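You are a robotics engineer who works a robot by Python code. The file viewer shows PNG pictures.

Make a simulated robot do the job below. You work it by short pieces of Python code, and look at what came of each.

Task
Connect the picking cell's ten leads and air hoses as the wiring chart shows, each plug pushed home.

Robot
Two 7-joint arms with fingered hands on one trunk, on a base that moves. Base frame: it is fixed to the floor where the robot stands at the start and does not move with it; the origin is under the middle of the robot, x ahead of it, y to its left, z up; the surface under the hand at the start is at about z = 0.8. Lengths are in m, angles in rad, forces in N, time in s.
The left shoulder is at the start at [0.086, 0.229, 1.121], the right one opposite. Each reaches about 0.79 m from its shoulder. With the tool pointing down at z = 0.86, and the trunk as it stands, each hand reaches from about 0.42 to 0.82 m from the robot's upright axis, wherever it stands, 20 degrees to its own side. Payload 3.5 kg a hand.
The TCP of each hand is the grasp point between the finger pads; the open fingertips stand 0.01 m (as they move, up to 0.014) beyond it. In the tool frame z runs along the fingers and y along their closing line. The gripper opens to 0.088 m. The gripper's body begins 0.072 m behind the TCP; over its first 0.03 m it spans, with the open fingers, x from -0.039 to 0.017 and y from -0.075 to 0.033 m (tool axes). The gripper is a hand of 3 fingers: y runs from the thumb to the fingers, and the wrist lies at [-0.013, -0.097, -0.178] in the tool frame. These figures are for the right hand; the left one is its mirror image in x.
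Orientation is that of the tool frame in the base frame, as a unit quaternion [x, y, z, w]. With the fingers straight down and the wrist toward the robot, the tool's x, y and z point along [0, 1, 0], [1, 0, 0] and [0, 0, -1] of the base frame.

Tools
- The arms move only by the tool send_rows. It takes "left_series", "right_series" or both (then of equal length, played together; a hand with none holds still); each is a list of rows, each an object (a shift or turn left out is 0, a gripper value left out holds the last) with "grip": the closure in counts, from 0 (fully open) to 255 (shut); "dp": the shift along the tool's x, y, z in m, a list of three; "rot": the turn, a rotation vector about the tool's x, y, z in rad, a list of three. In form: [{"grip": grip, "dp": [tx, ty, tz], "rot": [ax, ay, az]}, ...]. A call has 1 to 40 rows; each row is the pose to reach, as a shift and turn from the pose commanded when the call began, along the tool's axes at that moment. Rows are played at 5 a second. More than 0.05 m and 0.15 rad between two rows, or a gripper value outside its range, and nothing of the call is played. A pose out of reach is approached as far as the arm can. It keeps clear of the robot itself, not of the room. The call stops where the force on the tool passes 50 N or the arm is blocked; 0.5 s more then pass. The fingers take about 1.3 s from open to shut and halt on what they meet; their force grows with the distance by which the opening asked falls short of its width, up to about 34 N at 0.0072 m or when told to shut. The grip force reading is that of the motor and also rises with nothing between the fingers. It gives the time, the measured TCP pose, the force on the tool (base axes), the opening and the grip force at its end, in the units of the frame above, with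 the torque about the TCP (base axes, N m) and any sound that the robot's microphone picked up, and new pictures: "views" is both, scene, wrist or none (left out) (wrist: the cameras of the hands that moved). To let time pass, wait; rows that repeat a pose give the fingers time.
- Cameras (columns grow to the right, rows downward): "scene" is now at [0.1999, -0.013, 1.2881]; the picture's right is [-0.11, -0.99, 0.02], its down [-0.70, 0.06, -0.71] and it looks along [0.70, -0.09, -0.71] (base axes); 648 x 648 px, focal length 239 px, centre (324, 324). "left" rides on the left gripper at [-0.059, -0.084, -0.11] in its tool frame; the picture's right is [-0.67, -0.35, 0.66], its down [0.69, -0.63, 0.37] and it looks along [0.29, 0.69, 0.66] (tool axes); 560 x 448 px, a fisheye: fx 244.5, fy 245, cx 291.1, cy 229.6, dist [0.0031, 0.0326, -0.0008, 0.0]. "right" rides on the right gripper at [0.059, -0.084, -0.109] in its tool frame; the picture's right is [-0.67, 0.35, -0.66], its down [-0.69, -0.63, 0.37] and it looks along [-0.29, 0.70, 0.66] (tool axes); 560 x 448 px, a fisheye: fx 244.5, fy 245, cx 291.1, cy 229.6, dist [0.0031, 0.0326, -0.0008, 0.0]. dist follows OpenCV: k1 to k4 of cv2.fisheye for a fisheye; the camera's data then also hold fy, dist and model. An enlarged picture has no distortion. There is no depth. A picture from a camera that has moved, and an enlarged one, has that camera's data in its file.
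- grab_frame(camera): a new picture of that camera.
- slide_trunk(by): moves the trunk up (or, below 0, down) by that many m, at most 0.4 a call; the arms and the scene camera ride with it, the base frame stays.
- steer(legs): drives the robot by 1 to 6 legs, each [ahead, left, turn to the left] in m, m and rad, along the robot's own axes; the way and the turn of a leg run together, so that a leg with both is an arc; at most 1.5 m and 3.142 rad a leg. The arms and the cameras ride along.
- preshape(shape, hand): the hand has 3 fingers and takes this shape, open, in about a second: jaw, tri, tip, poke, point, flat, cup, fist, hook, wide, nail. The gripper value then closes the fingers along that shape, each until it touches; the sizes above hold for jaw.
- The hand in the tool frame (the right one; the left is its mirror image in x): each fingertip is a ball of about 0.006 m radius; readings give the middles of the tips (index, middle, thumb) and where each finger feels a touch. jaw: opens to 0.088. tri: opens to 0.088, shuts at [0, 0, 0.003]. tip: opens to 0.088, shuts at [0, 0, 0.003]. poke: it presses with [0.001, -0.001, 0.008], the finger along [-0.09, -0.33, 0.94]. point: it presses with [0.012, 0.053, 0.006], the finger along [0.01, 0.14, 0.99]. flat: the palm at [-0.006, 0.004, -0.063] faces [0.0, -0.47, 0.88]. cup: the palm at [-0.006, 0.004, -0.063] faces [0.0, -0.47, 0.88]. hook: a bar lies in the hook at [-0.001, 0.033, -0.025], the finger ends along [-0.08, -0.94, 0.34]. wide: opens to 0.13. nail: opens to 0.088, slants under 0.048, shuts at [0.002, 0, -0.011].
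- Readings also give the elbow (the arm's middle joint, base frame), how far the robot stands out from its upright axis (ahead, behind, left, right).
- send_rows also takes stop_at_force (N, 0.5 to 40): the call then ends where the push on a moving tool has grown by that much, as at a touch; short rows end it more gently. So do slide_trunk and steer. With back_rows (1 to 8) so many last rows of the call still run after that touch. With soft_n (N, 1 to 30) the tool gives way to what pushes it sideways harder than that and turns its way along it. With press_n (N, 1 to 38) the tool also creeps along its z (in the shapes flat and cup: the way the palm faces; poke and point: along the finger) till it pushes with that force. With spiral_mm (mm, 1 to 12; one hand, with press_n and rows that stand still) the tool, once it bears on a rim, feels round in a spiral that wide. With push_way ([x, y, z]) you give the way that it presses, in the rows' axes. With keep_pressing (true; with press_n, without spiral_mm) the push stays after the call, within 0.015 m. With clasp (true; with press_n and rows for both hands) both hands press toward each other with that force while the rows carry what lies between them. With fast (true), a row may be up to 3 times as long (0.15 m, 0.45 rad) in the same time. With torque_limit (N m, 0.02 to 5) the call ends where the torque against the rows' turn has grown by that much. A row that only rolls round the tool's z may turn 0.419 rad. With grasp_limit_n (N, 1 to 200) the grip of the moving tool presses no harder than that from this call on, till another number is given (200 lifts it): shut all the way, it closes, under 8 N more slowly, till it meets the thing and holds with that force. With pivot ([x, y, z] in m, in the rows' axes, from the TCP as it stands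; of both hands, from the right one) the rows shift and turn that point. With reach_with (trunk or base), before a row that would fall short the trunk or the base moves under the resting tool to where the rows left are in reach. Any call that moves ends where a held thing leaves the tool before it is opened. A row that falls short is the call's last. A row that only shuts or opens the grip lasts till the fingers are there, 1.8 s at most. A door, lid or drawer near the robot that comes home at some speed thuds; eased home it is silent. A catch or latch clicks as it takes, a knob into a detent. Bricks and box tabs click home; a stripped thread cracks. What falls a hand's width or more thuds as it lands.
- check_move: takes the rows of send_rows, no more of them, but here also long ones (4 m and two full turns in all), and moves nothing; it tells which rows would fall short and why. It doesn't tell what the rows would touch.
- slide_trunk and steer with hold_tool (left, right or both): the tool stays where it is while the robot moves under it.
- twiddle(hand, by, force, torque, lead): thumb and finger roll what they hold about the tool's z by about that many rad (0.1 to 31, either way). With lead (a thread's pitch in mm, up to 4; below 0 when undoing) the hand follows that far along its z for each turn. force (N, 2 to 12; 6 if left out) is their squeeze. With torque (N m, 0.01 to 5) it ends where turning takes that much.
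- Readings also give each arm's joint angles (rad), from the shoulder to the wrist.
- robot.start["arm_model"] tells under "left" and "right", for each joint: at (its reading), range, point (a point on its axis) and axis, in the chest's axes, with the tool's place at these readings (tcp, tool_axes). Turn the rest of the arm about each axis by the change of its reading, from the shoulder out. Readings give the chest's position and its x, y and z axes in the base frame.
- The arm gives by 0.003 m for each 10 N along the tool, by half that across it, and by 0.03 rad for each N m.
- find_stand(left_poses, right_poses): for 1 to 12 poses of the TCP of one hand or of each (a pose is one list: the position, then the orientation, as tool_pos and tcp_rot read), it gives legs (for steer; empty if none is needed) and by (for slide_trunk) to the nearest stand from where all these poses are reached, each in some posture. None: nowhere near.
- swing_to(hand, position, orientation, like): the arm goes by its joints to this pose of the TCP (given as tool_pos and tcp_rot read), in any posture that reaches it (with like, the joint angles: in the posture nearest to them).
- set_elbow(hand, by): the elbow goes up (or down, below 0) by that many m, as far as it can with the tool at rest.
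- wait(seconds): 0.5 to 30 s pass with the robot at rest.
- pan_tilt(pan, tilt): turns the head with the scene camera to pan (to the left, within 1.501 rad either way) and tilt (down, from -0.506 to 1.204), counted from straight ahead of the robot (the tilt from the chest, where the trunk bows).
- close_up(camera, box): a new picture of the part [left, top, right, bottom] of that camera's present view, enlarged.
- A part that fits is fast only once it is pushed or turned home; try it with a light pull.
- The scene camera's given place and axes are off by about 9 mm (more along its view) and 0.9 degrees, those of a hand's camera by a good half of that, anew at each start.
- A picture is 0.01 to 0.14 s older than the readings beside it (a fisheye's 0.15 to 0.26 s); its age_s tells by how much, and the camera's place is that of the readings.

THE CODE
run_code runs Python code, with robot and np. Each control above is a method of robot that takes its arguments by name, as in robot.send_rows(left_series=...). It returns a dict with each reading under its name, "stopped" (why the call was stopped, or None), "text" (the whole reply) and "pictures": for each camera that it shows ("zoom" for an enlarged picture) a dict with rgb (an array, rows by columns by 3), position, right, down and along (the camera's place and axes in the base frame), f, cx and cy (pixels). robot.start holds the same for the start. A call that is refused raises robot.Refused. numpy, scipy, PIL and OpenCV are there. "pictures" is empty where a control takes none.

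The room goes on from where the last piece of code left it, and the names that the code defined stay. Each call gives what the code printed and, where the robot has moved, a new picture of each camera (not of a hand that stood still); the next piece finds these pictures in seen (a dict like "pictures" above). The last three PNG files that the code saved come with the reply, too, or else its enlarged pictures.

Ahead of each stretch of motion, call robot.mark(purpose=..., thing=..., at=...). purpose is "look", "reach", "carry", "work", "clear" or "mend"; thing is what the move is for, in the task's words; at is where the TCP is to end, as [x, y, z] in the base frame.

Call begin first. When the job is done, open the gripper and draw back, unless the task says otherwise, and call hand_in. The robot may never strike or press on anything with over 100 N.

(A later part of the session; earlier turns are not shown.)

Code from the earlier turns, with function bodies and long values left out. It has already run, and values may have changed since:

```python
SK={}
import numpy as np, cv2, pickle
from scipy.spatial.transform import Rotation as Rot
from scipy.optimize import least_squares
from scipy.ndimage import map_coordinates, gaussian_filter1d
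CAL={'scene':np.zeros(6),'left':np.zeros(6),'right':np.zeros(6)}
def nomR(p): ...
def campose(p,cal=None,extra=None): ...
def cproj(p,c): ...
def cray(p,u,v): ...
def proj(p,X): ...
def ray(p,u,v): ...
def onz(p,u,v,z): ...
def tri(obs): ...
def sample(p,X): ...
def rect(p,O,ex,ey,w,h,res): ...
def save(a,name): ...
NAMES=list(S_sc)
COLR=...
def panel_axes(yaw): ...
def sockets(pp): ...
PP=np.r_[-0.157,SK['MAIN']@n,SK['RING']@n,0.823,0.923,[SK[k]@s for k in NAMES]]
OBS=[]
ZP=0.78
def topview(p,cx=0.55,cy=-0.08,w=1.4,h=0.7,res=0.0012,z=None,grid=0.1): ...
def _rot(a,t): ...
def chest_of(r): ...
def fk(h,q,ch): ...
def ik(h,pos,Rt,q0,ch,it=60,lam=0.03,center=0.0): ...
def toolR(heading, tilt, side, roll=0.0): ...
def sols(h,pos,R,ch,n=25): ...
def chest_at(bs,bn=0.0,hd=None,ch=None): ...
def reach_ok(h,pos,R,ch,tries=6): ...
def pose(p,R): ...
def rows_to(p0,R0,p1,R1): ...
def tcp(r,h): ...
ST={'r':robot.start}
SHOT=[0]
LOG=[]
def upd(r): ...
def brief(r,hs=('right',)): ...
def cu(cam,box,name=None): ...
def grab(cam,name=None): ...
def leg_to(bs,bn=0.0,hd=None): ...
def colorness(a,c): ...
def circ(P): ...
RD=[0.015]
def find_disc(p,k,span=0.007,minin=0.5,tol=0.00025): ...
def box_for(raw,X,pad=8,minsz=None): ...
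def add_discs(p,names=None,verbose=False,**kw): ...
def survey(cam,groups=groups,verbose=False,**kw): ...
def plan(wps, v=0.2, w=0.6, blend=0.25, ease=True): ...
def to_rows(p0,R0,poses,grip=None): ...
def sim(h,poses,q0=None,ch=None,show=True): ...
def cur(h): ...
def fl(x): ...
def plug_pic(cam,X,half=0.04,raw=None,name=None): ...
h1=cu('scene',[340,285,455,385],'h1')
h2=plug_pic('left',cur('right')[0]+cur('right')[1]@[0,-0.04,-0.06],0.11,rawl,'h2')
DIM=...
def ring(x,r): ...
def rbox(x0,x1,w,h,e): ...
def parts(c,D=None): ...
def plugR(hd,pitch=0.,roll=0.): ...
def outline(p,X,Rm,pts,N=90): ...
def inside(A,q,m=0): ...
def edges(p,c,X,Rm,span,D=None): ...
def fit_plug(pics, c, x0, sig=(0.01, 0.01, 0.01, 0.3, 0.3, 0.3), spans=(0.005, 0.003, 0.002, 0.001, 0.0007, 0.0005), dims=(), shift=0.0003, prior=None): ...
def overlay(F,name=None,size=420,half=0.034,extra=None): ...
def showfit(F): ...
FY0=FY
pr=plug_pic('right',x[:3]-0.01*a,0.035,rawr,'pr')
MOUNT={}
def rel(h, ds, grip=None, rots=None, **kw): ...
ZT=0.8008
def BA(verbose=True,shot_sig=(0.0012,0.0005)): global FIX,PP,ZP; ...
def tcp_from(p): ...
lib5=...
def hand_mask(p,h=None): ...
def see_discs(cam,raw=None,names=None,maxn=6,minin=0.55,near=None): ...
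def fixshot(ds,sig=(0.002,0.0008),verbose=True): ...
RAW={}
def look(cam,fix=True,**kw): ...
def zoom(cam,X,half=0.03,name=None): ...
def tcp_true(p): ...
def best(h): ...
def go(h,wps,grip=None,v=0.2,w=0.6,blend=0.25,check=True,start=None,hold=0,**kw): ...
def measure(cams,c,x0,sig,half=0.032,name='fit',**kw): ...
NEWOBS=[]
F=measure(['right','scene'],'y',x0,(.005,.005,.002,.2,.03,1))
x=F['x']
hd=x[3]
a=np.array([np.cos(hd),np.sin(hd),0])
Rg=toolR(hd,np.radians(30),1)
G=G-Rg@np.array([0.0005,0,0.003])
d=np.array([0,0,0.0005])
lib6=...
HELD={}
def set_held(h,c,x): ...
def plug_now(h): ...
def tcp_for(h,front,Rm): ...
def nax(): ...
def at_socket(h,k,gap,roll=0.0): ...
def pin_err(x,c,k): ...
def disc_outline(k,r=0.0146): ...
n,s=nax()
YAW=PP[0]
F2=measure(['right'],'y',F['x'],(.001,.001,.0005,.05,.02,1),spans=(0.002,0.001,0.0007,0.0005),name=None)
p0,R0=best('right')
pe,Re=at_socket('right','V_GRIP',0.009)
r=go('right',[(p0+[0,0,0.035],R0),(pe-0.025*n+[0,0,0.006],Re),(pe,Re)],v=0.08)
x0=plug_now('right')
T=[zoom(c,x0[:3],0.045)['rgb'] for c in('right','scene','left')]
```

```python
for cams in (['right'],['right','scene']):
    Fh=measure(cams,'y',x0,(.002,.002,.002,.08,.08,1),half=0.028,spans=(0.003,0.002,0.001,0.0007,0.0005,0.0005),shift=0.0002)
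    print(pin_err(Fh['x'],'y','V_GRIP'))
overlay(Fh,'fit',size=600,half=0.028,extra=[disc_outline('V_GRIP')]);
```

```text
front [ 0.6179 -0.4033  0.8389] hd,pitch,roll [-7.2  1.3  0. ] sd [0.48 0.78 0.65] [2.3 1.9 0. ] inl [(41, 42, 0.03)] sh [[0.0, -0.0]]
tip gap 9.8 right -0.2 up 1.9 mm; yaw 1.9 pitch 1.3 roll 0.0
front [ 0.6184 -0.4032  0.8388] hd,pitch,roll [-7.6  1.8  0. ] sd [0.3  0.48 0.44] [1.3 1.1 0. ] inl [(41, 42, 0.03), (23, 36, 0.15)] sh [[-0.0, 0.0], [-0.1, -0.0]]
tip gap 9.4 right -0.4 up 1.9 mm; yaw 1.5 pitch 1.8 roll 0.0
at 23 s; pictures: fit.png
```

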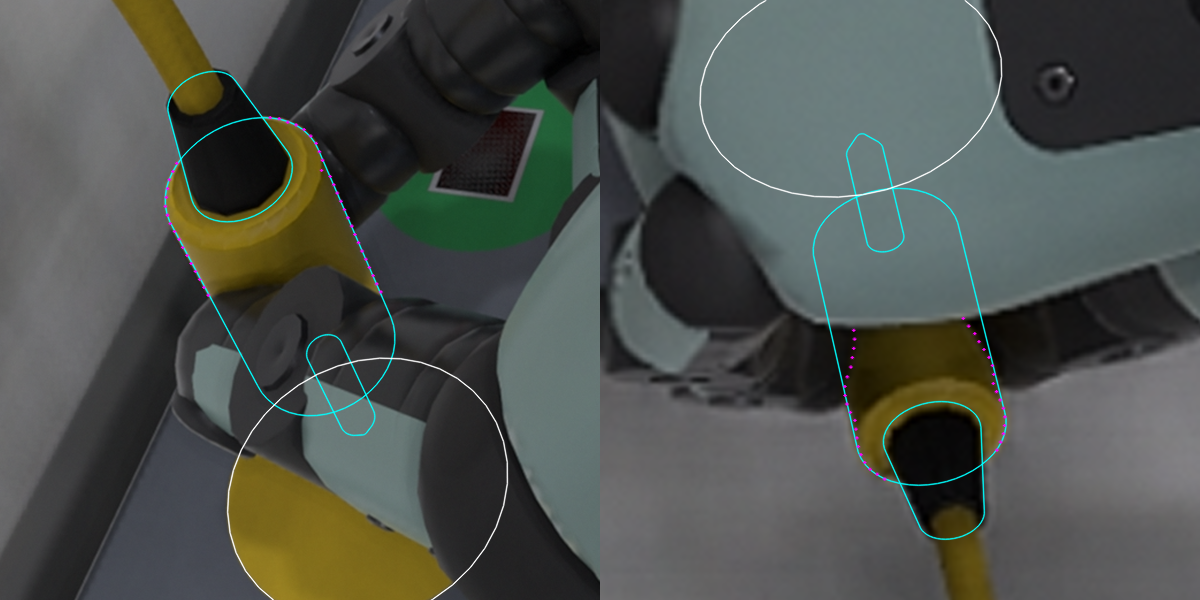

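```python
lib7=r'''
for c in DIM: DIM[c].update(r1=0.0045,r2=0.003,Lr=0.010)
_parts0=parts
def parts(c,D=None):
    D=D or DIM[c]; P=_parts0(c,D); P['rel']=np.vstack([ring(-D['L'],D['r1']),ring(-D['L']-D['Lr'],D['r2'])]); return P
def _peak(g,rr):
    j=g[:,3:-3].argmax(1)+3; i=np.arange(len(j)); den=g[i,j-1]-2*g[i,j]+g[i,j+1]
    return j,rr[j]+0.5*np.clip(0.5*(g[i,j-1]-g[i,j+1])/np.where(np.abs(den)<1e-9,-1,den),-1,1)
def edges_rel(p,c,X,Rm,span,D):
    pt=parts(c,D); q,nr,ix,A=outline(p,X,Rm,pt['rel'],56)
    R_,t_=campose(p); mpp=abs(((X-t_)@R_)[2])/p['f']; sp=max(min(span,0.0015)/mpp,3)
    if '_v' not in p: p['_v']=p['rgb'].max(-1).astype(float)
    rr=np.arange(-sp-3,sp+3.01,0.5); U=q[:,None,:]+nr[:,None,:]*rr[None,:,None]-0.5
    v=map_coordinates(p['_v'],[U[...,1],U[...,0]],order=1,mode='nearest')
    g=gaussian_filter1d(v,2.0,axis=1,order=1,mode='nearest'); j,off=_peak(g,rr); i=np.arange(len(j))
    vin=v[i,np.maximum(j-6,0)]; vout=v[i,np.minimum(j+6,v.shape[1]-1)]
    H,W=p['rgb'].shape[:2]
    ok=(vin<60)&(vout-vin>14)&(q[:,0]>3)&(q[:,0]<W-3)&(q[:,1]>3)&(q[:,1]<H-3)
    cam=(t_-X)@Rm
    if cam[0]>-D['L']: ok&=~inside(outline(p,X,Rm,pt['body'],8)[3],q,2)
    cab=np.vstack([ring(-D['L']-D['Lr'],D.get('rc',0.002)),ring(-D['L']-D['Lr']-0.008,D.get('rc',0.002)+0.001)])
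    ok&=~inside(outline(p,X,Rm,cab,8)[3],q,2)
    return (q+nr*off[:,None])[ok],nr[ok],tuple(a[ok] for a in ix),mpp
def edges_pin(p,c,X,Rm,span,D):
    pt=parts(c,D); q,nr,ix,A=outline(p,X,Rm,pt['pin'],56)
    R_,t_=campose(p); mpp=abs(((X-t_)@R_)[2])/p['f']; sp=max(min(span,0.001)/mpp,3)
    rr=np.arange(-sp-3,sp+3.01,0.5); U=q[:,None,:]+nr[:,None,:]*rr[None,:,None]-0.5
    g=np.sqrt(sum(gaussian_filter1d(map_coordinates(p['rgb'][...,k].astype(float),[U[...,1],U[...,0]],order=1,mode='nearest'),2.0,axis=1,order=1,mode='nearest')**2 for k in range(3)))
    j,off=_peak(g,rr); i=np.arange(len(j)); ok=g[i,j]>2.5
    ok&=~inside(outline(p,X,Rm,pt['body'],8)[3],q,3)
    return (q+nr*off[:,None])[ok],nr[ok],tuple(a[ok] for a in ix),mpp
def fit_plug(pics,c,x0,sig=(0.01,0.01,0.01,0.3,0.3,0.3),spans=(0.005,0.003,0.002,0.001,0.0007,0.0005),dims=(),shift=0.0003,prior=None,userel=True,usepin=(),xinit=None):
    x0=np.array(x0,float); m=len(pics); D0=dict(DIM[c]); x=np.r_[x0 if xinit is None else xinit,np.zeros(2*m),[D0[k] for k in dims]]
    sig=np.array(sig,float); sig[5]=sig[5] if c=='g' else 1e-4
    def DD(x):
        D=dict(D0); D.update(zip(dims,x[6+2*m:])); return D
    for span in spans:
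        E=[]
        for i,p in enumerate(pics):
            R_,t_=campose(p); args=(p,c,x[:3]+R_[:,:2]@x[6+2*i:8+2*i],plugR(*x[3:6]),span,DD(x))
            E.append((i,'body')+edges(*args))
            if userel and span<=0.0021: E.append((i,'rel')+edges_rel(*args))
            if i in usepin and span<=0.0011: E.append((i,'pin')+edges_pin(*args))
        sc=max(span*0.25,0.00012)
        def res(x):
            PT=parts(c,DD(x)); Rm=plugR(*x[3:6]); r=[]
            for i,nm,e,nr,(i0,i1,f),mpp in E:
                p=pics[i]; R_,t_=campose(p); X=x[:3]+R_[:,:2]@x[6+2*i:8+2*i]; uv=cproj(p,(X+PT[nm]@Rm.T-t_)@R_)
                q=uv[i0]*(1-f)[:,None]+uv[i1]*f[:,None]
                r.append(((q-e)*nr).sum(1)*mpp)
            return r
        def f(x):
            r=np.concatenate([a/max(sc,0.45*e[5])/(1 if e[1]=='body' else 1.3) for a,e in zip(res(x),E)]); r=r/np.sqrt(1+r*r/3)
            return np.r_[r,(x[:6]-x0)/sig,x[6:6+2*m]/shift,(x[6+2*m:]-[D0[k] for k in dims])/0.002,[] if prior is None else prior(x[:6])]
        so=least_squares(f,x,x_scale=np.r_[[0.001]*3,[0.03]*3,[0.001]*(2*m+len(dims))],xtol=1e-5,ftol=1e-5); x=so.x
    sd=np.sqrt(np.diag(np.linalg.inv(so.jac.T@so.jac))); r=res(x)
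    inl=['%s%d %d/%d %.2f'%(e[1][0],e[0],(np.abs(a)<0.0003).sum(),len(a),float(np.median(np.abs(a)))*1000 if len(a) else 0) for a,e in zip(r,E)]
    E2=[(np.vstack([e[2] for e in E if e[0]==i]),None,None,[e[5] for e in E if e[0]==i][0]) for i in range(m)]
    return dict(x=x[:6],sd=sd[:6],sh=x[6:6+2*m].reshape(-1,2),D=DD(x),inl=inl,E=E2,pics=pics,c=c,score=sum(int((np.abs(a)<0.0003).sum()) for a in r))
'''
open('lib7.py','w').write(lib7); exec(lib7)
Ft=fit_plug([F['pics'][0],F['pics'][1],F2['pics'][0]][:2],'y',F['x'],sig=(.002,.002,.001,.1,.01,1),dims=('R','L','e','r1','r2','Lr')); showfit(Ft); print({k:round(float(v),5) for k,v in Ft['D'].items()})
Fu=fit_plug([FY0['pics'][0],FY0['pics'][1],pr],'y',np.r_[0.53,-0.4487,0.8066,-0.293,-0.01,0],sig=(.002,.002,.001,.1,.01,1),dims=('R','L','e','r1','r2','Lr')); showfit(Fu); print({k:round(float(v),5) for k,v in Fu['D'].items()})
for k in('R','L','e','r1','r2','Lr'):
    for c in 'yrb': DIM[c][k]=(Ft['D'][k]+Fu['D'][k])/2
Fq=fit_plug(F2['pics'],'y',F['x'],sig=(.003,.003,.003,.1,.1,1),spans=(0.002,0.001,0.0007,0.0005,0.0005)); showfit(Fq)
for pics in (Fh['pics'][:1],Fh['pics']):
    Fh2=fit_plug(pics,'y',x0,(.002,.002,.002,.08,.08,1),spans=(0.003,0.002,0.001,0.0007,0.0005,0.0005),shift=0.0002); showfit(Fh2)
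    print(pin_err(Fh2['x'],'y','V_GRIP'))
overlay(Fh2,'fit',size=500,half=0.028,extra=[disc_outline('V_GRIP')]);
```

```text
front [ 0.5292 -0.4538  0.8071] hd,pitch,roll [-18.9  -1.    0. ] sd [0.38 0.21 0.37] [0.1 0.2 0. ] inl ['b0 79/79 0.04', 'r0 48/48 0.02', 'b1 77/78 0.07', 'r1 43/43 0.05'] sh [[-0.2, 0.1], [-0.4, -0.2]]
{'R': 0.00687, 'L': 0.02665, 'rp': 0.00175, 'Lp': 0.0135, 'e': 0.00143, 'r1': 0.00429, 'r2': 0.00288, 'Lr': 0.00988}
front [ 0.5303 -0.449   0.807 ] hd,pitch,roll [-16.9  -0.6   0. ] sd [0.37 0.17 0.3 ] [0.1 0.1 0. ] inl ['b0 78/78 0.03', 'r0 48/48 0.03', 'b1 67/76 0.09', 'r1 44/44 0.05', 'b2 54/55 0.02', 'r2 47/47 0.04'] sh [[-0.1, -0.1], [-0.4, -0.1], [-0.0, 0.2]]
{'R': 0.00688, 'L': 0.0266, 'rp': 0.00175, 'Lp': 0.0135, 'e': 0.00143, 'r1': 0.00432, 'r2': 0.00288, 'Lr': 0.00986}
front [ 0.5292 -0.4542  0.8069] hd,pitch,roll [-18.   -0.6   0. ] sd [0.4  0.37 0.38] [0.5 0.4 0. ] inl ['b0 43/46 0.05', 'r0 47/47 0.03'] sh [[-0.0, 0.0]]
front [ 0.6183 -0.4036  0.8392] hd,pitch,roll [-7.2  1.5  0. ] sd [0.33 0.32 0.3 ] [0.4 0.4 0. ] inl ['b0 41/42 0.02', 'r0 46/46 0.04'] sh [[0.0, -0.0]]
tip gap 9.5 right 0.0 up 2.2 mm; yaw 1.8 pitch 1.5 roll 0.0
front [ 0.6188 -0.4031  0.8389] hd,pitch,roll [-7.   1.4  0. ] sd [0.25 0.19 0.24] [0.3 0.2 0. ] inl ['b0 43/43 0.04', 'r0 46/46 0.03', 'b1 23/35 0.12', 'r1 44/44 0.04'] sh [[-0.1, 0.1], [-0.2, -0.1]]
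tip gap 9.0 right -0.6 up 1.9 mm; yaw 2.1 pitch 1.4 roll 0.0
at 23 s; pictures: fit.png
```

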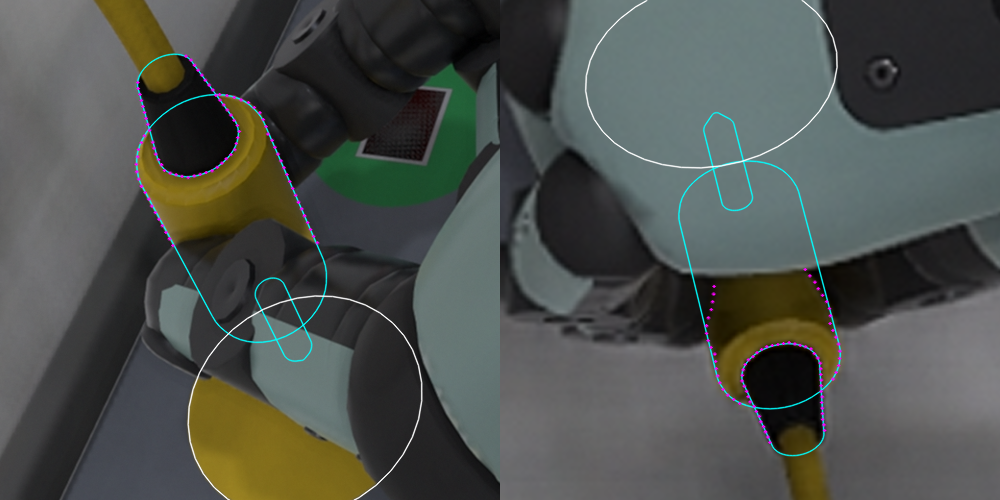

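```python
xh=Fh2['x'].copy(); set_held('right','y',xh); print(HELD)
def push_rows(h,k,gaps,pre=0):
    p0,R0=best(h); return [rows_to(p0,R0,*at_socket(h,k,g)) for g in gaps]
robot.mark(purpose='work',thing='push the yellow plug into VISION UNIT: GRIP',at=fl(at_socket('right','V_GRIP',-0.0135)[0]))
gaps=[0.007,0.005,0.0035]+list(np.arange(0.002,-0.0141,-0.0015))
r=upd(robot.send_rows(right_series=push_rows('right','V_GRIP',gaps),stop_at_force=5)); brief(r); print(r['right_fingertips'],r.get('right_touch'))
def check(h,k,cams=None,name='fit',size=450,sig=(.002,.002,.002,.08,.08,.08),**kw):
    c=HELD[h]['c']; x0=plug_now(h); print('rigid :',pin_err(x0,c,k))
    F=measure(cams or [h,'scene'],c,x0,sig,half=0.028,spans=(0.003,0.002,0.001,0.0007,0.0005,0.0005),shift=0.0002,name=None,**kw)
    print('seen  :',pin_err(F['x'],c,k))
    if name: overlay(F,name,size=size,half=0.028,extra=[disc_outline(k)])
    return F
Fh=check('right','V_GRIP')
```

```text
{'right': {'c': 'y', 't': array([-0.0124, -0.0009,  0.0082]), 'R': array([[-0.8682,  0.038 , -0.4948],
       [ 0.0434,  0.9991,  0.0007],
       [ 0.4943, -0.0209, -0.869 ]])}}
t 25.9 stopped: stopped in row 10 (right hand): the held thing left the tool; the commanded pose is now the measured one 
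right [0.6199, -0.4023, 0.8404] F [0.7, -0.1, 0.2] T [0.02, 0.01, 0.05] w 0.0 gf 19.4 q [1.475, 0.817, -1.314, 1.265, 1.922, -0.7, -0.909] elb [0.273, -0.6131, 1.0596]
[[0.0018, 0.0012, 0.0035], [-0.0069, -0.0026, -0.0398], [0.0094, 0.0049, -0.0017]] None
fix r12 [ 0.8 -1.3 -0.  -0.9 -0.6 -0.2] ['COIL', 'V_GRIP', 'V_COL', 'V_STR', 'D_TRIG', 'D_POW', 'D_OUT'] rms 0.22
rigid : tip gap -3.7 right 0.5 up -0.1 mm; yaw -0.2 pitch -0.1 roll -0.1
fix s12 [ 0.1  0.2 -0.1 -0.1 -0.1 -0.1] ['D_TRIG', 'C_DEP', 'D_POW', 'D_OUT', 'V_COL', 'V_STR', 'V_DEP', 'V_POW'] rms 0.09
front [ 0.6285 -0.4059  0.8367] hd,pitch,roll [-14.2   4.2  -0.1] sd [0.29 0.16 0.23] [0.3 0.3 0. ] inl ['b0 33/63 0.25', 'r0 3/11 0.48', 'b1 18/72 0.93', 'r1 0/1 2.28'] sh [[-0.0, -0.0], [0.0, -0.0]]
seen  : tip gap -0.9 right 2.3 up 0.3 mm; yaw -5.1 pitch 4.2 roll -0.1
at 26 s; pictures: scene, right, fit.png
```

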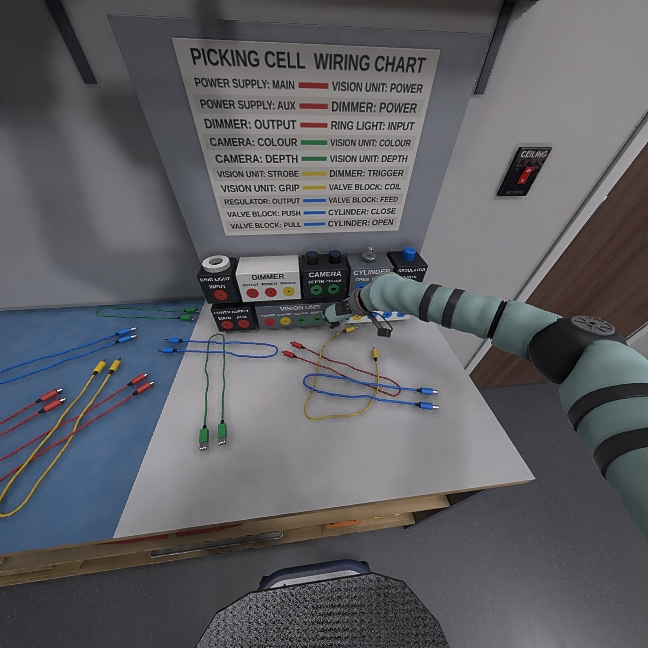

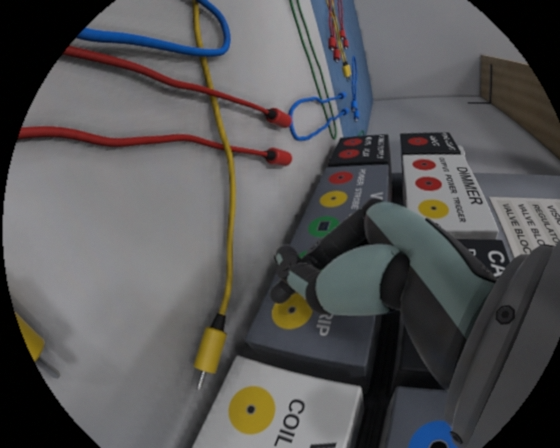

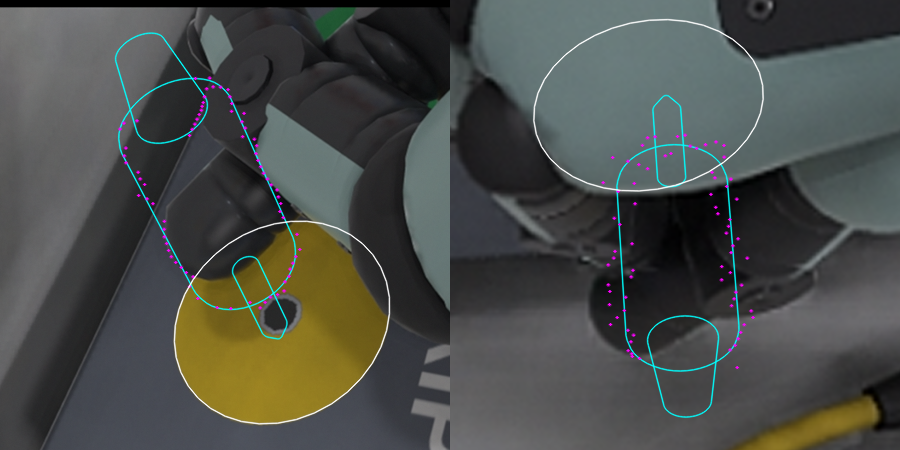

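```python
print(ST['r']['text'][-600:])
X=onz(RAW['right'],210,350,ZP); Xt=onz(RAW['right'],201,387,ZP); d=Xt-X; hd=np.arctan2(d[1],d[0])
Fd=measure(['right','scene'],'y',np.r_[X+0.013*d/np.linalg.norm(d),hd,0,0],(.008,.008,.001,.3,.02,1),name=None)
print('n,s',Fd['x'][:3]@n-PP[1],Fd['x'][:3]@s,'hd rel',np.degrees(Fd['x'][3]-YAW))
ov=overlay(Fd,size=400)
tp,tR=tcp_from(FY0['pics'][0])
def circ3(c,ax,r):
    ax=np.array(ax,float); u=np.cross(ax,[1,0,0.01]); u/=np.linalg.norm(u); v=np.cross(ax,u); th=np.linspace(0,2*np.pi,50)
    return np.array(c)+r*(np.cos(th)[:,None]*u+np.sin(th)[:,None]*v)
T=[]
W=np.array([-0.013,-0.097,-0.178]); A7=np.array([0,0.602,0.799])
for p in(h1,h2):
    im=p['rgb'].copy()
    for dd,rr_,col in((0.09,0.028,(255,255,0)),(0.075,0.028,(0,255,255)),(0.05,0.028,(255,0,255)),(0,0.035,(0,255,0))):
        cv2.polylines(im,[proj(p,tp+circ3(W+dd*A7,A7,rr_)@tR.T).astype(np.int32)],True,col,1)
    T.append(cv2.resize(im,(600,600)))
save(np.hstack(T),'hand'); save(ov,'fit')
```

```text
0.0049, -0.0017]]
right_joint angles: [1.475, 0.817, -1.314, 1.265, 1.922, -0.7, -0.909]
right_elbow: [0.273, -0.6131, 1.0596]
right joints allow a turn about the tool's z of: [0.175, -1.222]
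trunk travel left (down, up): [-0.173, 0.282]
robot x, y, heading: [-0.0363, -0.1991, -0.167]
stands out: [0.686, 0.246, 0.287, 0.429]
chest position: [0.0033, -0.2052, 1.0923]
chest axes: [[0.9641, -0.1599, -0.2119], [0.1638, 0.9865, 0.0008], [0.2089, -0.0354, 0.9773]]
head pan, tilt: [-0.112, 0.572]
stopped in row 10 (right hand): the held thing left the tool; the commanded pose is now the measured one
front [ 0.6162 -0.4648  0.8065] hd,pitch,roll [-81.3  -0.9  -0. ] sd [0.27 0.21 0.28] [0.3 0.3 0. ] inl ['b0 71/81 0.04', 'r0 49/49 0.03', 'b1 78/78 0.11', 'r1 41/46 0.11'] sh [[-0.0, -0.1], [0.0, -0.0]]
n,s -0.015360128761264802 0.3617140729356761 hd rel -72.2030681264362
at 26 s; pictures: hand.png, fit.png
```

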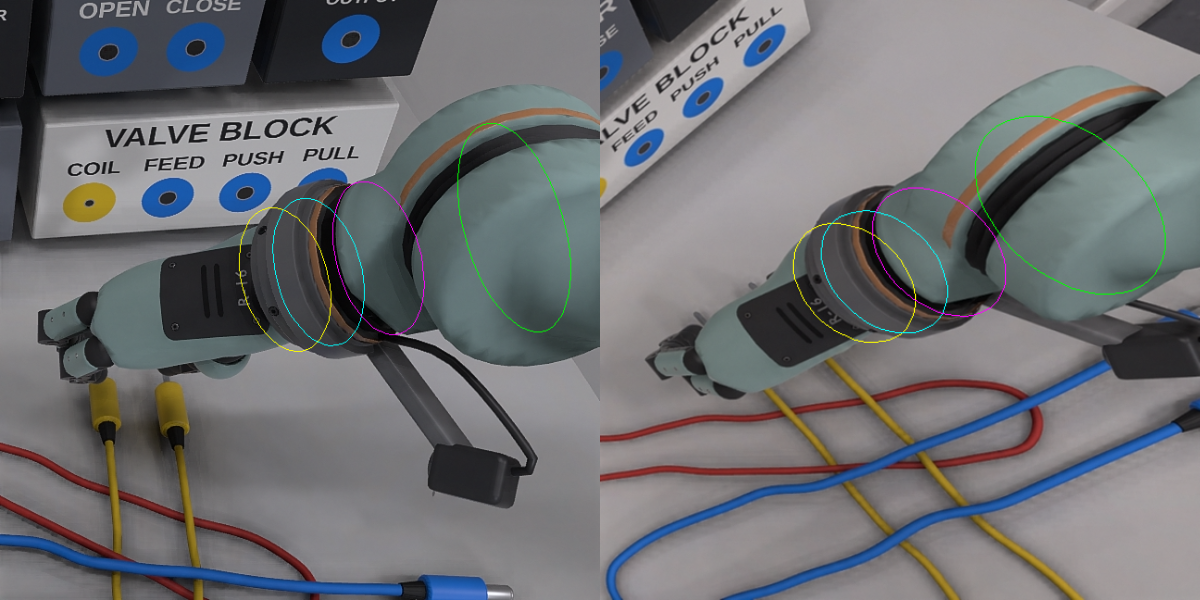

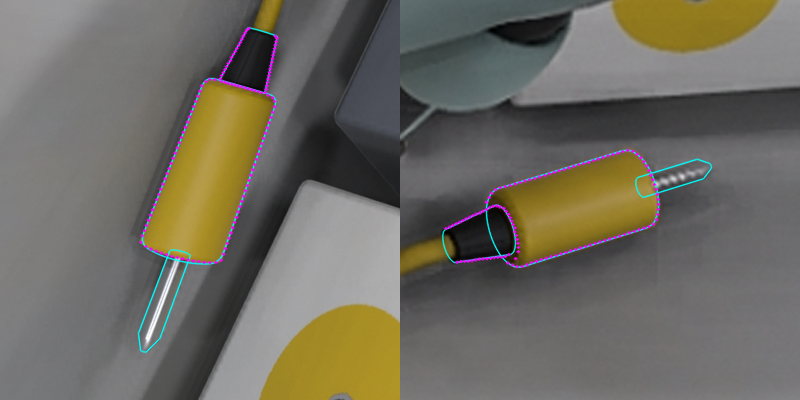

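```python
lib8=r'''
Wp=np.array([-0.013,-0.097,-0.178]); A7=np.array([0,0.602,0.799])
def hand_spheres(h,open_=0.022,shape='jaw'):
    o=open_/2+0.005; k=open_/2
    S=[('idx',0.0046,o,0.003,0.006),('mid',-0.009,o,0.003,0.006),('th',0,-o,0.002,0.0065),
       ('pip',0.006,0.024+0.7*k,-0.026,0.008),('pip',-0.010,0.024+0.7*k,-0.026,0.008),('dip',0.005,o+0.007,-0.010,0.0075),('dip',-0.009,o+0.007,-0.010,0.0075),
       ('mcp',0.008,0.02,-0.055,0.010),('mcp',-0.010,0.02,-0.055,0.010),
       ('th2',0,-o-0.007,-0.013,0.009),('th3',-0.003,-0.022-0.7*k,-0.036,0.013),('th4',-0.007,-0.024,-0.062,0.016),
       ('palm',-0.002,0.004,-0.072,0.020),('palm',-0.005,-0.02,-0.088,0.021),('wrist',*Wp,0.052),
       ('cam',0.059+0.003,-0.084-0.007,-0.109-0.007,0.022)]
    v=np.cross(A7,[1,0,0])
    for d in(0.06,0.085):
        for t in np.linspace(0,2*np.pi,12,endpoint=False): S.append(('flange',*(Wp+[0.002,0,0]+d*A7+0.029*(np.cos(t)*np.array([1,0,0])+np.sin(t)*v)),0.004))
    nm=[a[0] for a in S]; A=np.array([a[1:] for a in S],float)
    if h=='left': A[:,0]*=-1
    return nm,A[:,:3],A[:,3]
def sdbox(P,lo,hi):
    q=np.maximum(np.array(lo)-P,P-np.array(hi)); return np.linalg.norm(np.maximum(q,0),axis=-1)+np.minimum(q.max(-1),0)
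PLUGGED={}
def env_dist(X):
    n,s=nax(); P=np.stack([X@n,X@s,X[...,2]],-1); d0=PP[1]; s0=PP[11]
    D={'table':sdbox(P,[0.26,-1.15,0.5],[0.9,0.62,ZT]),'units':sdbox(P,[d0,s0-0.028,0.8],[d0+0.075,s0+0.523,0.997]),
       'knobs':sdbox(P,[d0+0.01,s0-0.02,0.99],[d0+0.06,s0+0.51,1.03]),'board':sdbox(P,[d0+0.068,s0-0.06,0.8],[d0+0.085,s0+0.555,1.34]),'wall':0.85-P[...,0],
       'shelf':sdbox(P,[0.56,-1.1,1.34],[0.9,0.6,1.7])}
    for k in PLUGGED:
        c=np.array([SK[k]@n,SK[k]@s,SK[k][2]]); D['plug_'+k]=sdbox(P,c+[-0.038,-0.003,-0.003],c+[0,0.003,0.003])-0.0045
    return D
def clearance(h,p,R,open_=0.022,skip=(),top=3):
    nm,C,r=hand_spheres(h,open_); D=env_dist(p+C@R.T); out={}
    for e,d in D.items():
        if e in skip: continue
        for a,v in zip(nm,d-r):
            if e=='table' and a in('idx','mid','th','dip','th2'): continue
            out[(a,e)]=min(out.get((a,e),9),v)
    return [(a,e,round(v*1000)) for (a,e),v in sorted(out.items(),key=lambda t:t[1])[:top]]
'''
open('lib8.py','w').write(lib8); exec(lib8)
T=[]; nm,C,rad=hand_spheres('right',0.022)
for p in(h1,h2,grab('right')):
    if p['cam']=='right': p=P_hover=None; continue
    im=p['rgb'].copy(); R_,t_=campose(p)
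    for c_,r_ in zip(C,rad):
        X=tp+tR@c_; uv=proj(p,X); cv2.circle(im,(int(uv[0]),int(uv[1])),int(r_*p['f']/((X-t_)@R_)[2]),(255,255,0),1)
    T.append(cv2.resize(im,(600,600)))
save(np.hstack(T),'hand')
for t in(16,18,20,22,25,30):
    print(t,clearance('right',SK['COIL']-0.018*n+[0,0,0.003],toolR(YAW,np.radians(t),1),0.014,top=5))
a=plugR(*Fd['x'][3:])[:,0]; Gm=Fd['x'][:3]-0.036*a
for hh in(-40,-48,-55):
    for t in(35,42): print(hh,t,clearance('right',Gm+[0,0,0.003],toolR(YAW+np.radians(hh),np.radians(t),1),0.016,top=4))
# wall and unit extents
raw=RAW['scene']
for nm_,u,v in[('wall-table',100,308),('wall-table',190,303),('table front',300,512),('table right',480,395)]:
    X=onz(raw,u,v,ZT); print(nm_,round(X@n,3),round(X@s,3))
fp=rect(raw,n*PP[1]+s*0.26+[0,0,0.92],s,[0,0,-1],0.64,0.28,0.0006); save(fp,'face')
```

```text
16 [('mid', 'units', 3), ('dip', 'units', 5), ('wrist', 'units', 5), ('flange', 'units', 6), ('pip', 'units', 8)]
18 [('mid', 'units', 3), ('dip', 'units', 5), ('pip', 'units', 9), ('flange', 'units', 10), ('th', 'units', 11)]
20 [('mid', 'units', 3), ('dip', 'units', 5), ('pip', 'units', 9), ('th', 'units', 11), ('th2', 'units', 13)]
22 [('mid', 'units', 3), ('dip', 'units', 6), ('pip', 'units', 10), ('th', 'units', 11), ('th2', 'units', 14)]
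25 [('mid', 'units', 3), ('dip', 'units', 7), ('th', 'units', 11), ('pip', 'units', 12), ('th2', 'units', 14)]
30 [('mid', 'units', 3), ('dip', 'units', 8), ('th', 'units', 11), ('pip', 'units', 14), ('idx', 'units', 14)]
-40 35 [('pip', 'units', 4), ('dip', 'units', 5), ('mid', 'units', 5), ('idx', 'units', 14)]
-40 42 [('mid', 'units', 5), ('dip', 'units', 6), ('pip', 'units', 7), ('idx', 'units', 13)]
-48 35 [('pip', 'units', 1), ('dip', 'units', 3), ('mid', 'units', 5), ('idx', 'units', 12)]
-48 42 [('pip', 'units', 3), ('dip', 'units', 4), ('mid', 'units', 5), ('idx', 'units', 12)]
-55 35 [('pip', 'units', -2), ('dip', 'units', 2), ('mid', 'units', 4), ('idx', 'units', 11)]
-55 42 [('pip', 'units', 0), ('dip', 'units', 2), ('mid', 'units', 5), ('idx', 'units', 11)]
wall-table 0.851 -0.407
wall-table 0.851 -0.14
table front 0.277 0.188
table right 0.445 0.609
at 26 s; pictures: hand.png, face.png
```

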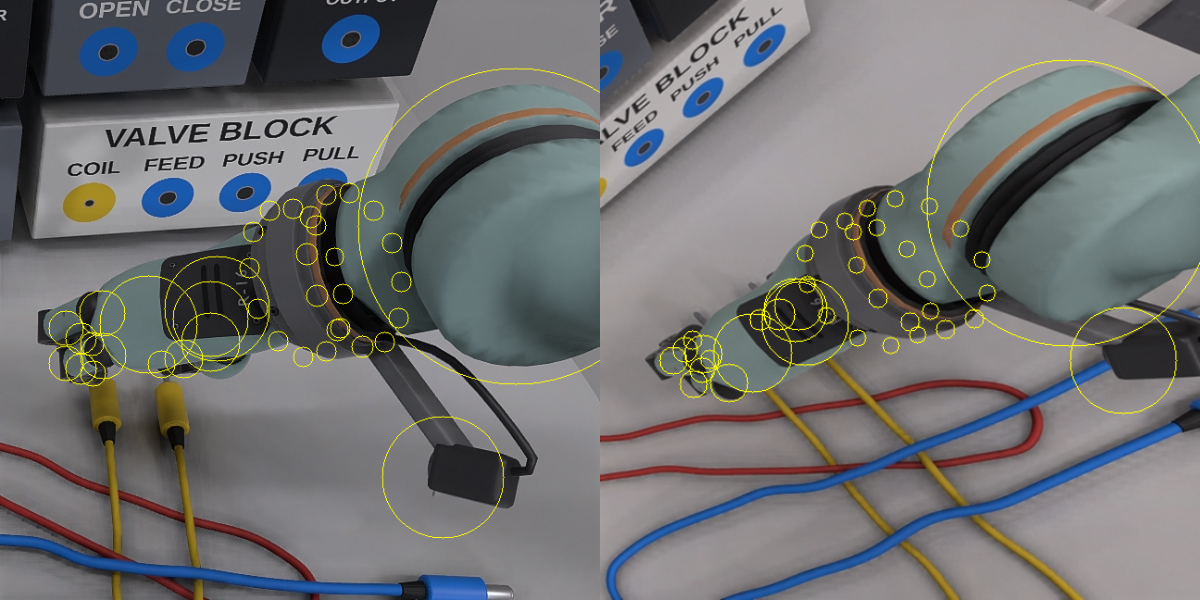

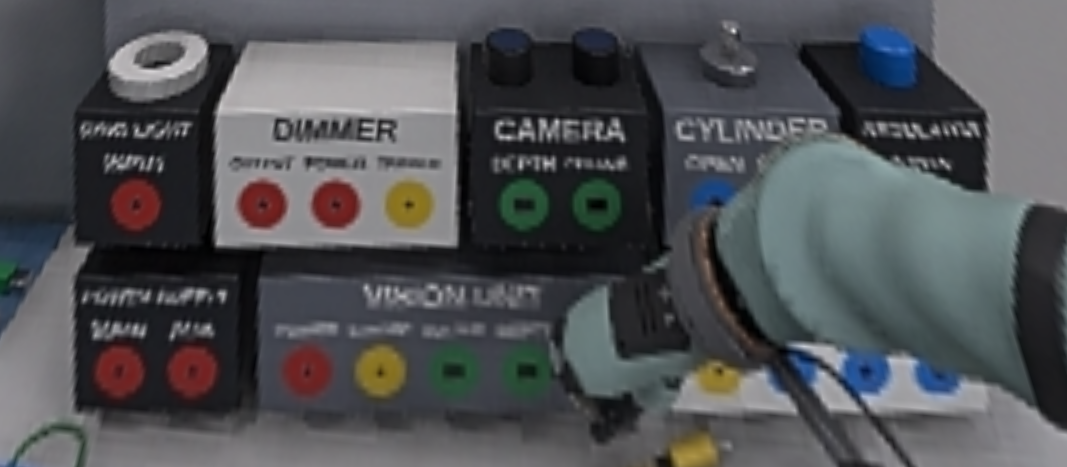

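```python
_hs=hand_spheres
def hand_spheres(h,open_=0.022,shape='jaw'):
    nm,C,r=_hs(h,open_,shape); C=C.copy()
    for i,a in enumerate(nm):
        if a=='pip': C[i,1]+=0.006
    return nm,C,r
def W(nn,ss,z): return n*nn+s*ss+np.array([0,0,z])
p0,R0=best('right'); print(p0@n-PP[1],p0@s,p0[2]); Rs=toolR(YAW,np.radians(30),1); d0=PP[1]
A=W(d0-0.015,0.315,0.8092); print(clearance('right',A,Rs,0.005))
robot.mark(purpose='mend',thing='dropped yellow plug: draw it away from the valve block',at=fl(W(d0-0.065,0.322,0.8092)))
wps=[(W(d0-0.017,0.313,0.832),Rs),(A,Rs),(A+0.0*n-[0,0,0.0003],Rs),(W(d0-0.04,0.319,0.8089),Rs),(W(d0-0.066,0.322,0.8089),Rs),(W(d0-0.072,0.322,0.85),Rs)]
r=go('right',wps,grip=[215,215,215]+[240]*37,v=0.04,blend=0.15); brief(r)
```

```text
-0.02451179804615422 0.2992831030616189 0.8382867690697668
[('mid', 'units', 0), ('dip', 'units', 5), ('th', 'units', 8)]
t 30.0 stopped: None 
right [0.5675, -0.4183, 0.8521] F [-0.8, -0.4, 0.1] T [0.01, -0.02, -0.02] w 0.0044 gf 0.0 q [1.44, 1.0, -1.319, 1.546, 1.85, -0.663, -0.836] elb [0.236, -0.6549, 1.0715]
at 30 s; pictures: scene, right
```

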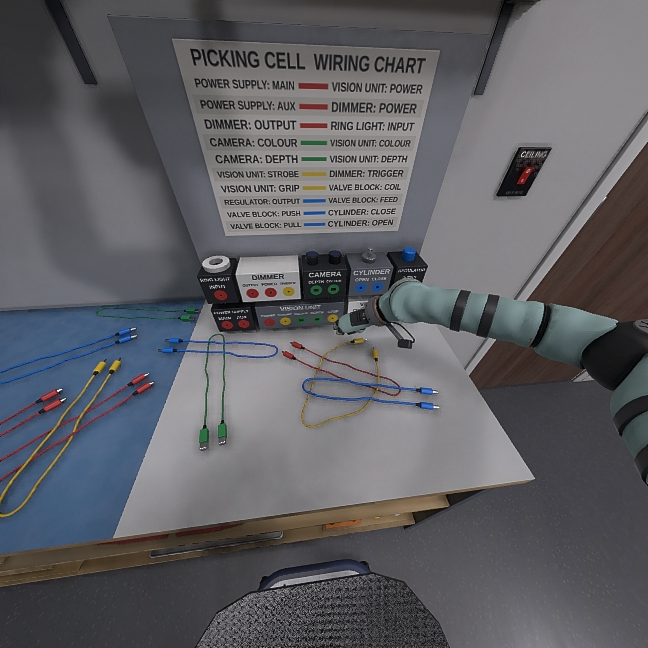

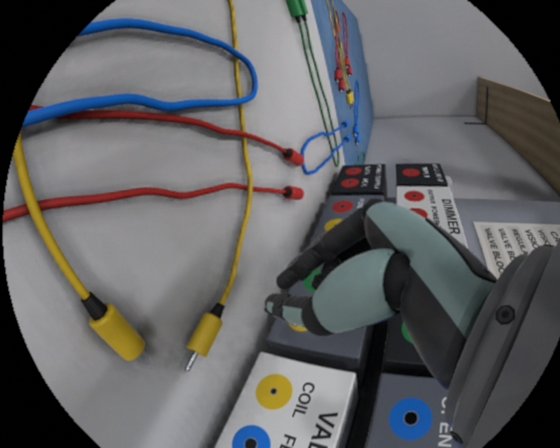

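```python
lib9=r'''
def rough(c,X,cam='scene',half=0.05):
    X=np.r_[X[:2],ZP]; p=zoom(cam,X,half); res=0.0004; w=2*half
    a=rect(p,X,[1,0,0],[0,1,0],w,w,res); v=colorness(a,c)/(a.astype(float).mean(-1)+25)
    m=(v>0.5*np.percentile(v,98.5)).astype(np.uint8)
    m=cv2.morphologyEx(m,cv2.MORPH_CLOSE,np.ones((3,3),np.uint8))
    mo=cv2.morphologyEx(m,cv2.MORPH_OPEN,cv2.getStructuringElement(cv2.MORPH_ELLIPSE,(25,25)))
    N,lab,st,cen=cv2.connectedComponentsWithStats(mo)
    c0=w/res/2; j=min([i for i in range(1,N) if st[i,4]>600],key=lambda i:np.linalg.norm(cen[i]-c0))
    C=X+np.r_[(cen[j]+.5)*res-half,0]; bst=None
    from numpy import cos,sin
    for hd in np.radians(np.arange(0,360,4)):
        Rm=plugR(hd); Xf=C+0.013*Rm[:,0]
        B=np.array([[-x,y,0] for x in np.linspace(0.002,0.024,8) for y in(-0.0045,0,0.0045)]); Rl=np.array([[-x,y,0] for x in np.linspace(0.0305,0.034,3) for y in(-0.001,0.001)])
        sb=sample(p,Xf+B@Rm.T); sr=sample(p,Xf+Rl@Rm.T)
        sc=(colorness(sb,c)/(sb.mean(-1)+25)>0.5*np.percentile(v,98.5)).mean()+0.8*(sr.max(-1)<55).mean()
        if bst is None or sc>bst[0]+1e-9: bst=(sc,[hd])
        elif abs(sc-bst[0])<1e-9: bst[1].append(hd)
    hd=np.angle(np.exp(1j*np.array(bst[1])).sum())
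    return np.r_[C+0.013*plugR(hd)[:,0],hd,0,0]
def locate(c,X,cams=('scene',),name='fit',x0=None,**kw):
    x0=rough(c,X,cams[-1]) if x0 is None else x0
    F=measure(list(cams),c,x0,(.005,.005,.0007,.25,.02,.02),name=None,spans=(0.004,0.003,0.002,0.002,0.001,0.0007,0.0005),**kw)
    if name: overlay(F,name,size=360)
    x=F['x']; n,s=nax(); print('  n %.3f s %.3f hd rel %.1f'%(x[:3]@n,x[:3]@s,np.degrees((x[3]-PP[0]+np.pi)%(2*np.pi)-np.pi)))
    return F
def px(u,v,cam='scene'):
    raw=RAW.get(cam)
    if raw is None or raw['shot']!='%s%d'%(cam[0],SHOT[0]): raw=look(cam)
    return onz(raw,u,v,ZP)
'''
open('lib9.py','w').write(lib9); exec(lib9)
Fa=locate('y',px(357,341),('right','scene'),name=None); Fb=locate('y',px(376,354),('right','scene'),name=None)
save(np.vstack([overlay(Fa,size=300),overlay(Fb,size=300)]),'fit')
for F_ in(Fa,Fb):
    x=F_['x']; a=plugR(x[3])[:,0]; G=x[:3]-0.019*a+[0,0,0.005]; Rg=toolR(x[3],np.radians(20),1)
    print(clearance('right',G,Rg,0.022))
    sim('right',plan([best('right'),(G+[0,0,0.04],Rg),(G,Rg)]))
```

```text
fix s13 [ 0.1  0.2 -0.1 -0.  -0.1 -0.1] ['D_TRIG', 'C_DEP', 'D_POW', 'D_OUT', 'V_COL', 'V_STR', 'V_DEP', 'V_POW', 'V_GRIP'] rms 0.06
fix r13 [-0.4 -1.2  0.1 -2.  -0.1 -0. ] ['OPEN', 'COIL', 'V_POW', 'D_OUT', 'RING', 'AUX', 'MAIN'] rms 0.31
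front [ 0.567 -0.473  0.806] hd,pitch,roll [-91.6  -1.8  -0. ] sd [0.25 0.21 0.27] [0.3 0.3 0. ] inl ['b0 83/85 0.04', 'r0 31/32 0.02', 'b1 77/78 0.08', 'r1 46/46 0.04'] sh [[-0.1, -0.2], [0.2, 0.0]]
  n 0.635 s 0.378 hd rel -82.5
front [ 0.523  -0.4872  0.8074] hd,pitch,roll [-14.6  -0.3   0. ] sd [0.19 0.21 0.24] [0.1 0.2 0. ] inl ['b0 76/76 0.05', 'r0 47/47 0.02', 'b1 78/78 0.06', 'r1 44/44 0.07'] sh [[-0.0, 0.1], [-0.3, -0.0]]
  n 0.593 s 0.399 hd rel -5.5
[('pip', 'units', 20), ('pip', 'table', 25), ('th3', 'table', 32)]
0 [ 1.43  0.99 -1.32  1.54  1.81 -0.65 -0.8 ] elb [ 0.24 -0.66  1.07] 0.0 0.0
4 [ 1.45  1.   -1.35  1.66  1.22 -0.74  0.15] elb [ 0.24 -0.66  1.07] 0.0 0.0
8 [ 1.42  0.92 -1.27  1.68  1.06 -1.15  0.82] elb [ 0.25 -0.64  1.06] 0.0 0.0
12 [ 1.45  0.82 -1.26  1.6   1.15 -1.54  1.32] elb [ 0.27 -0.61  1.05] 0.0 0.0
15 [ 1.4   0.75 -1.28  1.52  1.1  -1.55  1.42] elb [ 0.27 -0.6   1.03] 0.0 0.0
[('pip', 'table', 26), ('th3', 'table', 33), ('mcp', 'table', 51)]
0 [ 1.41  1.01 -1.3   1.55  1.86 -0.68 -0.84] elb [ 0.23 -0.66  1.07] 0.0 0.0
4 [ 1.27  1.17 -1.23  1.65  1.97 -0.76 -0.82] elb [ 0.19 -0.7   1.06] 0.0 0.0
5 [ 1.25  1.16 -1.22  1.64  1.96 -0.76 -0.83] elb [ 0.19 -0.7   1.06] 0.0 0.0
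at 30 s; pictures: fit.png
```

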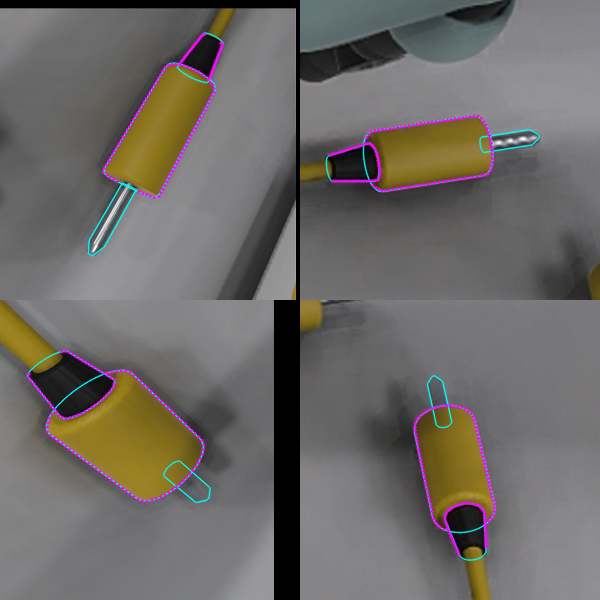

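```python
lib10=r'''
for c in DIM: DIM[c].setdefault('ef',0.0003); DIM[c].setdefault('tp',0.002)
def parts(c,D=None):
    D=D or DIM[c]; R,L,e,ef=D['R'],D['L'],D['e'],D['ef']
    rel=np.vstack([ring(-L,D['r1']),ring(-L-D['Lr'],D['r2'])])
    if c=='g':
        return dict(body=rbox(-L,0,R,D['H'],e),rel=rel,pin=rbox(0,D['Lp'],D['rp'],D['hp'],0.0006))
    aa=np.linspace(0,np.pi/2,4)
    body=np.vstack([ring(-ef+ef*np.sin(a),R-ef+ef*np.cos(a)) for a in aa]+[ring(-L+e-e*np.sin(a),R-e+e*np.cos(a)) for a in aa])
    pin=np.vstack([ring(0,D['rp']),ring(D['Lp']-D['tp'],D['rp']),ring(D['Lp'],max(D['rp']-0.0013,0.0005))])
    return dict(body=body,rel=rel,pin=pin)
SREL={'MAIN':0,'AUX':.044,'V_POW':.113,'V_STR':.157,'V_COL':.201,'V_DEP':.245,'V_GRIP':.289,'COIL':.360,'FEED':.404,'PUSH':.448,'PULL':.492,
 'RING':.010,'D_OUT':.0859,'D_POW':.1299,'D_TRIG':.1739,'C_DEP':.2429,'C_COL':.2869,'OPEN':.358,'CLOSE':.402,'REG':.482}
def BA2(shot_sig=(0.0012,0.0006),maxshots=60):
    global PP
    from scipy.sparse import lil_matrix
    O={}
    for o in OBS+NEWOBS:
        if o[1] in SREL: O[(o[0]['shot'],o[1])]=o
    O=list(O.values()); cams=['scene','left','right']
    shots=sorted({o[0]['shot'] for o in O},key=lambda a:int(a[1:]))
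    if len(shots)>maxshots: shots=[shots[int(i)] for i in np.unique(np.linspace(0,len(shots)-1,maxshots).round())]; O=[o for o in O if o[0]['shot'] in shots]
    rays=np.array([cray(o[0],o[2],o[3]) for o in O]); sig=np.array([o[4] for o in O])
    e1=np.cross(rays,[0,1,0]); e1/=np.linalg.norm(e1,axis=1)[:,None]; e2=np.cross(rays,e1)
    idx=np.array([NAMES.index(o[1]) for o in O]); si=np.array([shots.index(o[0]['shot']) for o in O]); rep={o[0]['shot']:o[0] for o in O}
    R0=np.array([nomR(rep[a]) for a in shots]); t0=np.array([rep[a]['position'] for a in shots]); ci=np.array([cams.index(rep[a]['cam']) for a in shots])
    def pp(y): return np.r_[y[0],y[1],y[1],y[2],y[2]+0.1,[y[3]+SREL[k] for k in NAMES]]
    def f(x):
        sk=sockets(pp(x[18:22])); X=np.array([sk[k] for k in NAMES]); C=x[:18].reshape(3,6)[ci]; E=x[22:].reshape(-1,6)
        R1=R0@Rot.from_rotvec(C[:,:3]).as_matrix(); t=t0+np.einsum('nij,nj->ni',R0,C[:,3:])+np.einsum('nij,nj->ni',R1,E[:,3:]); R=R1@Rot.from_rotvec(E[:,:3]).as_matrix()
        c=np.einsum('ni,nij->nj',X[idx]-t[si],R[si]); c/=np.linalg.norm(c,axis=1)[:,None]
        r=np.r_[(c*e1).sum(1)/sig,(c*e2).sum(1)/sig]; r=np.sign(r)*np.sqrt(8*(np.sqrt(1+r*r/4)-1))
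        return np.r_[r,x[:18]/np.r_[[.012]*3,.005,.005,.008,([.007]*3+[.004,.004,.005])*2],(E/np.r_[[shot_sig[0]]*3,[shot_sig[1]]*3]).ravel()]
    x0=np.r_[np.concatenate([CAL[c] for c in cams]),PP[0],PP[1],PP[3],PP[11],np.zeros(6*len(shots))]
    so=least_squares(f,x0,x_scale=0.001,method='lm'); x=so.x; sd=np.sqrt(np.diag(np.linalg.inv(so.jac.T@so.jac)))
    for i,c in enumerate(cams): CAL[c]=x[6*i:6*i+6]; print(c,(CAL[c]*1000).round(1),'+-',(sd[6*i:6*i+6]*1000).round(1))
    PP=pp(x[18:22]); SK.update(sockets(PP)); FIX.clear(); FIX.update(zip(shots,x[22:].reshape(-1,6)))
    print('panel',x[18:22],'+-',sd[18:22],'rms',np.sqrt((so.fun[:2*len(O)]**2).mean()),'shot rms',(np.sqrt((x[22:].reshape(-1,6)[ci>0]**2).mean(0))*1000).round(2))
'''
open('lib10.py','w').write(lib10); exec(lib10)
zrow_old=PP[3]
BA2(); n,s=nax(); YAW=PP[0]; print('dz',PP[3]-zrow_old)
Ds=[]
for F_ in(Fa,Fb,F):
    for p in F_['pics']: p['fix']=FIX[p['shot']]
    Ft=fit_plug(F_['pics'],'y',F_['x'],sig=(.003,.003,.003,.1,.05,1),dims=('R','L','e','ef','r1','r2','Lr'),shift=0.0002); showfit(Ft); print({k:round(float(v),5) for k,v in Ft['D'].items()}); Ds.append(Ft['D'])
for sh in sorted(k for k in FIX if k[0]=='r'):
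    o=[o for o in OBS+NEWOBS if o[0]['shot']==sh][0][0]; i=int(sh[1:]); rd=robot.start if i==0 else LOG[i-1]
    tp_,tR_=tcp_true(o); print(sh,(tR_.T@(np.array(rd['right_tool_pos'])-tp_)*1000).round(1),(Rot.from_matrix(tR_.T@Rot.from_quat(rd['right_tcp_rot']).as_matrix()).as_rotvec()*1000).round(1))
```

```text
scene [18.9 -2.3  3.  -5.2 -7.9  0.5] +- [0.7 1.2 1.1 1.  1.4 2.3]
left [-3.1  5.2 -4.9 -0.1 -3.5  2.4] +- [1.2 0.9 1.2 1.1 1.1 2.4]
right [ 9.   9.   1.5 -0.9 -7.9  0.9] +- [1.4 0.5 0.8 1.9 0.5 2.1]
panel [-0.1586  0.698   0.8365  0.0107] +- [0.0015 0.0009 0.0025 0.001 ] rms 0.26161505305411353 shot rms [0.9  0.8  0.69 0.62 0.48 0.24]
dz -0.0008085810822938688
front [ 0.5663 -0.4719  0.8067] hd,pitch,roll [-93.5  -0.   -0. ] sd [0.35 0.15 0.35] [0.5 0.5 0. ] inl ['b0 86/86 0.03', 'r0 30/30 0.03', 'b1 78/78 0.05', 'r1 45/46 0.05'] sh [[-0.2, 0.1], [-0.4, -0.1]]
{'R': 0.00682, 'L': 0.02575, 'rp': 0.00175, 'Lp': 0.0135, 'e': 0.00142, 'r1': 0.00436, 'r2': 0.00292, 'Lr': 0.00974, 'ef': -2e-05, 'tp': 0.002}
front [ 0.5233 -0.4865  0.8067] hd,pitch,roll [-14.6   0.1   0. ] sd [0.34 0.17 0.35] [0.1 0.3 0. ] inl ['b0 76/76 0.02', 'r0 46/46 0.02', 'b1 77/77 0.07', 'r1 43/43 0.06'] sh [[-0.1, 0.1], [-0.3, 0.0]]
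{'R': 0.00689, 'L': 0.02595, 'rp': 0.00175, 'Lp': 0.0135, 'e': 0.00153, 'r1': 0.00433, 'r2': 0.0029, 'Lr': 0.00983, 'ef': 0.00058, 'tp': 0.002}
front [ 0.5299 -0.453   0.8059] hd,pitch,roll [-18.9  -1.    0. ] sd [0.43 0.19 0.3 ] [0.1 0.2 0. ] inl ['b0 78/78 0.04', 'r0 48/48 0.03', 'b1 77/78 0.08', 'r1 43/43 0.05'] sh [[-0.1, 0.0], [-0.2, -0.1]]
{'R': 0.00688, 'L': 0.02616, 'rp': 0.00175, 'Lp': 0.0135, 'e': 0.00148, 'r1': 0.0043, 'r2': 0.00288, 'Lr': 0.0099, 'ef': 0.0006, 'tp': 0.002}
r0 [-0.7 -0.8 -0.4] [ 0.3 -0.2 -0.3]
r1 [ 1.1 -0.6 -1. ] [-0.7 -0.4 -0.1]
r10 [-0.6 -0.5 -1.6] [ 0.5 -2.5  2.2]
r11 [-0.3  0.1  0.3] [-1.1 -3.   1.8]
r12 [-2.7 -0.1 -0.2] [ 2.  -1.6 -0.7]
r13 [-2.2 -0.7 -3.2] [ 1.  -2.8  1.7]
r2 [-0.6 -1.5  0.1] [-0.4 -4.4  0.1]
r3 [-1.5  0.2 -0.2] [ 0.6 -3.4  4.4]
r7 [-1.5  0.8 -0.7] [-0.7 -0.4  0.7]
r8 [-1.5 -0.6 -0.4] [-0.  -2.4  1.2]
r9 [-0.8 -0.5 -1.5] [ 0.2 -2.8  2.6]
at 30 s; pictures: none, as the robot has not moved
```

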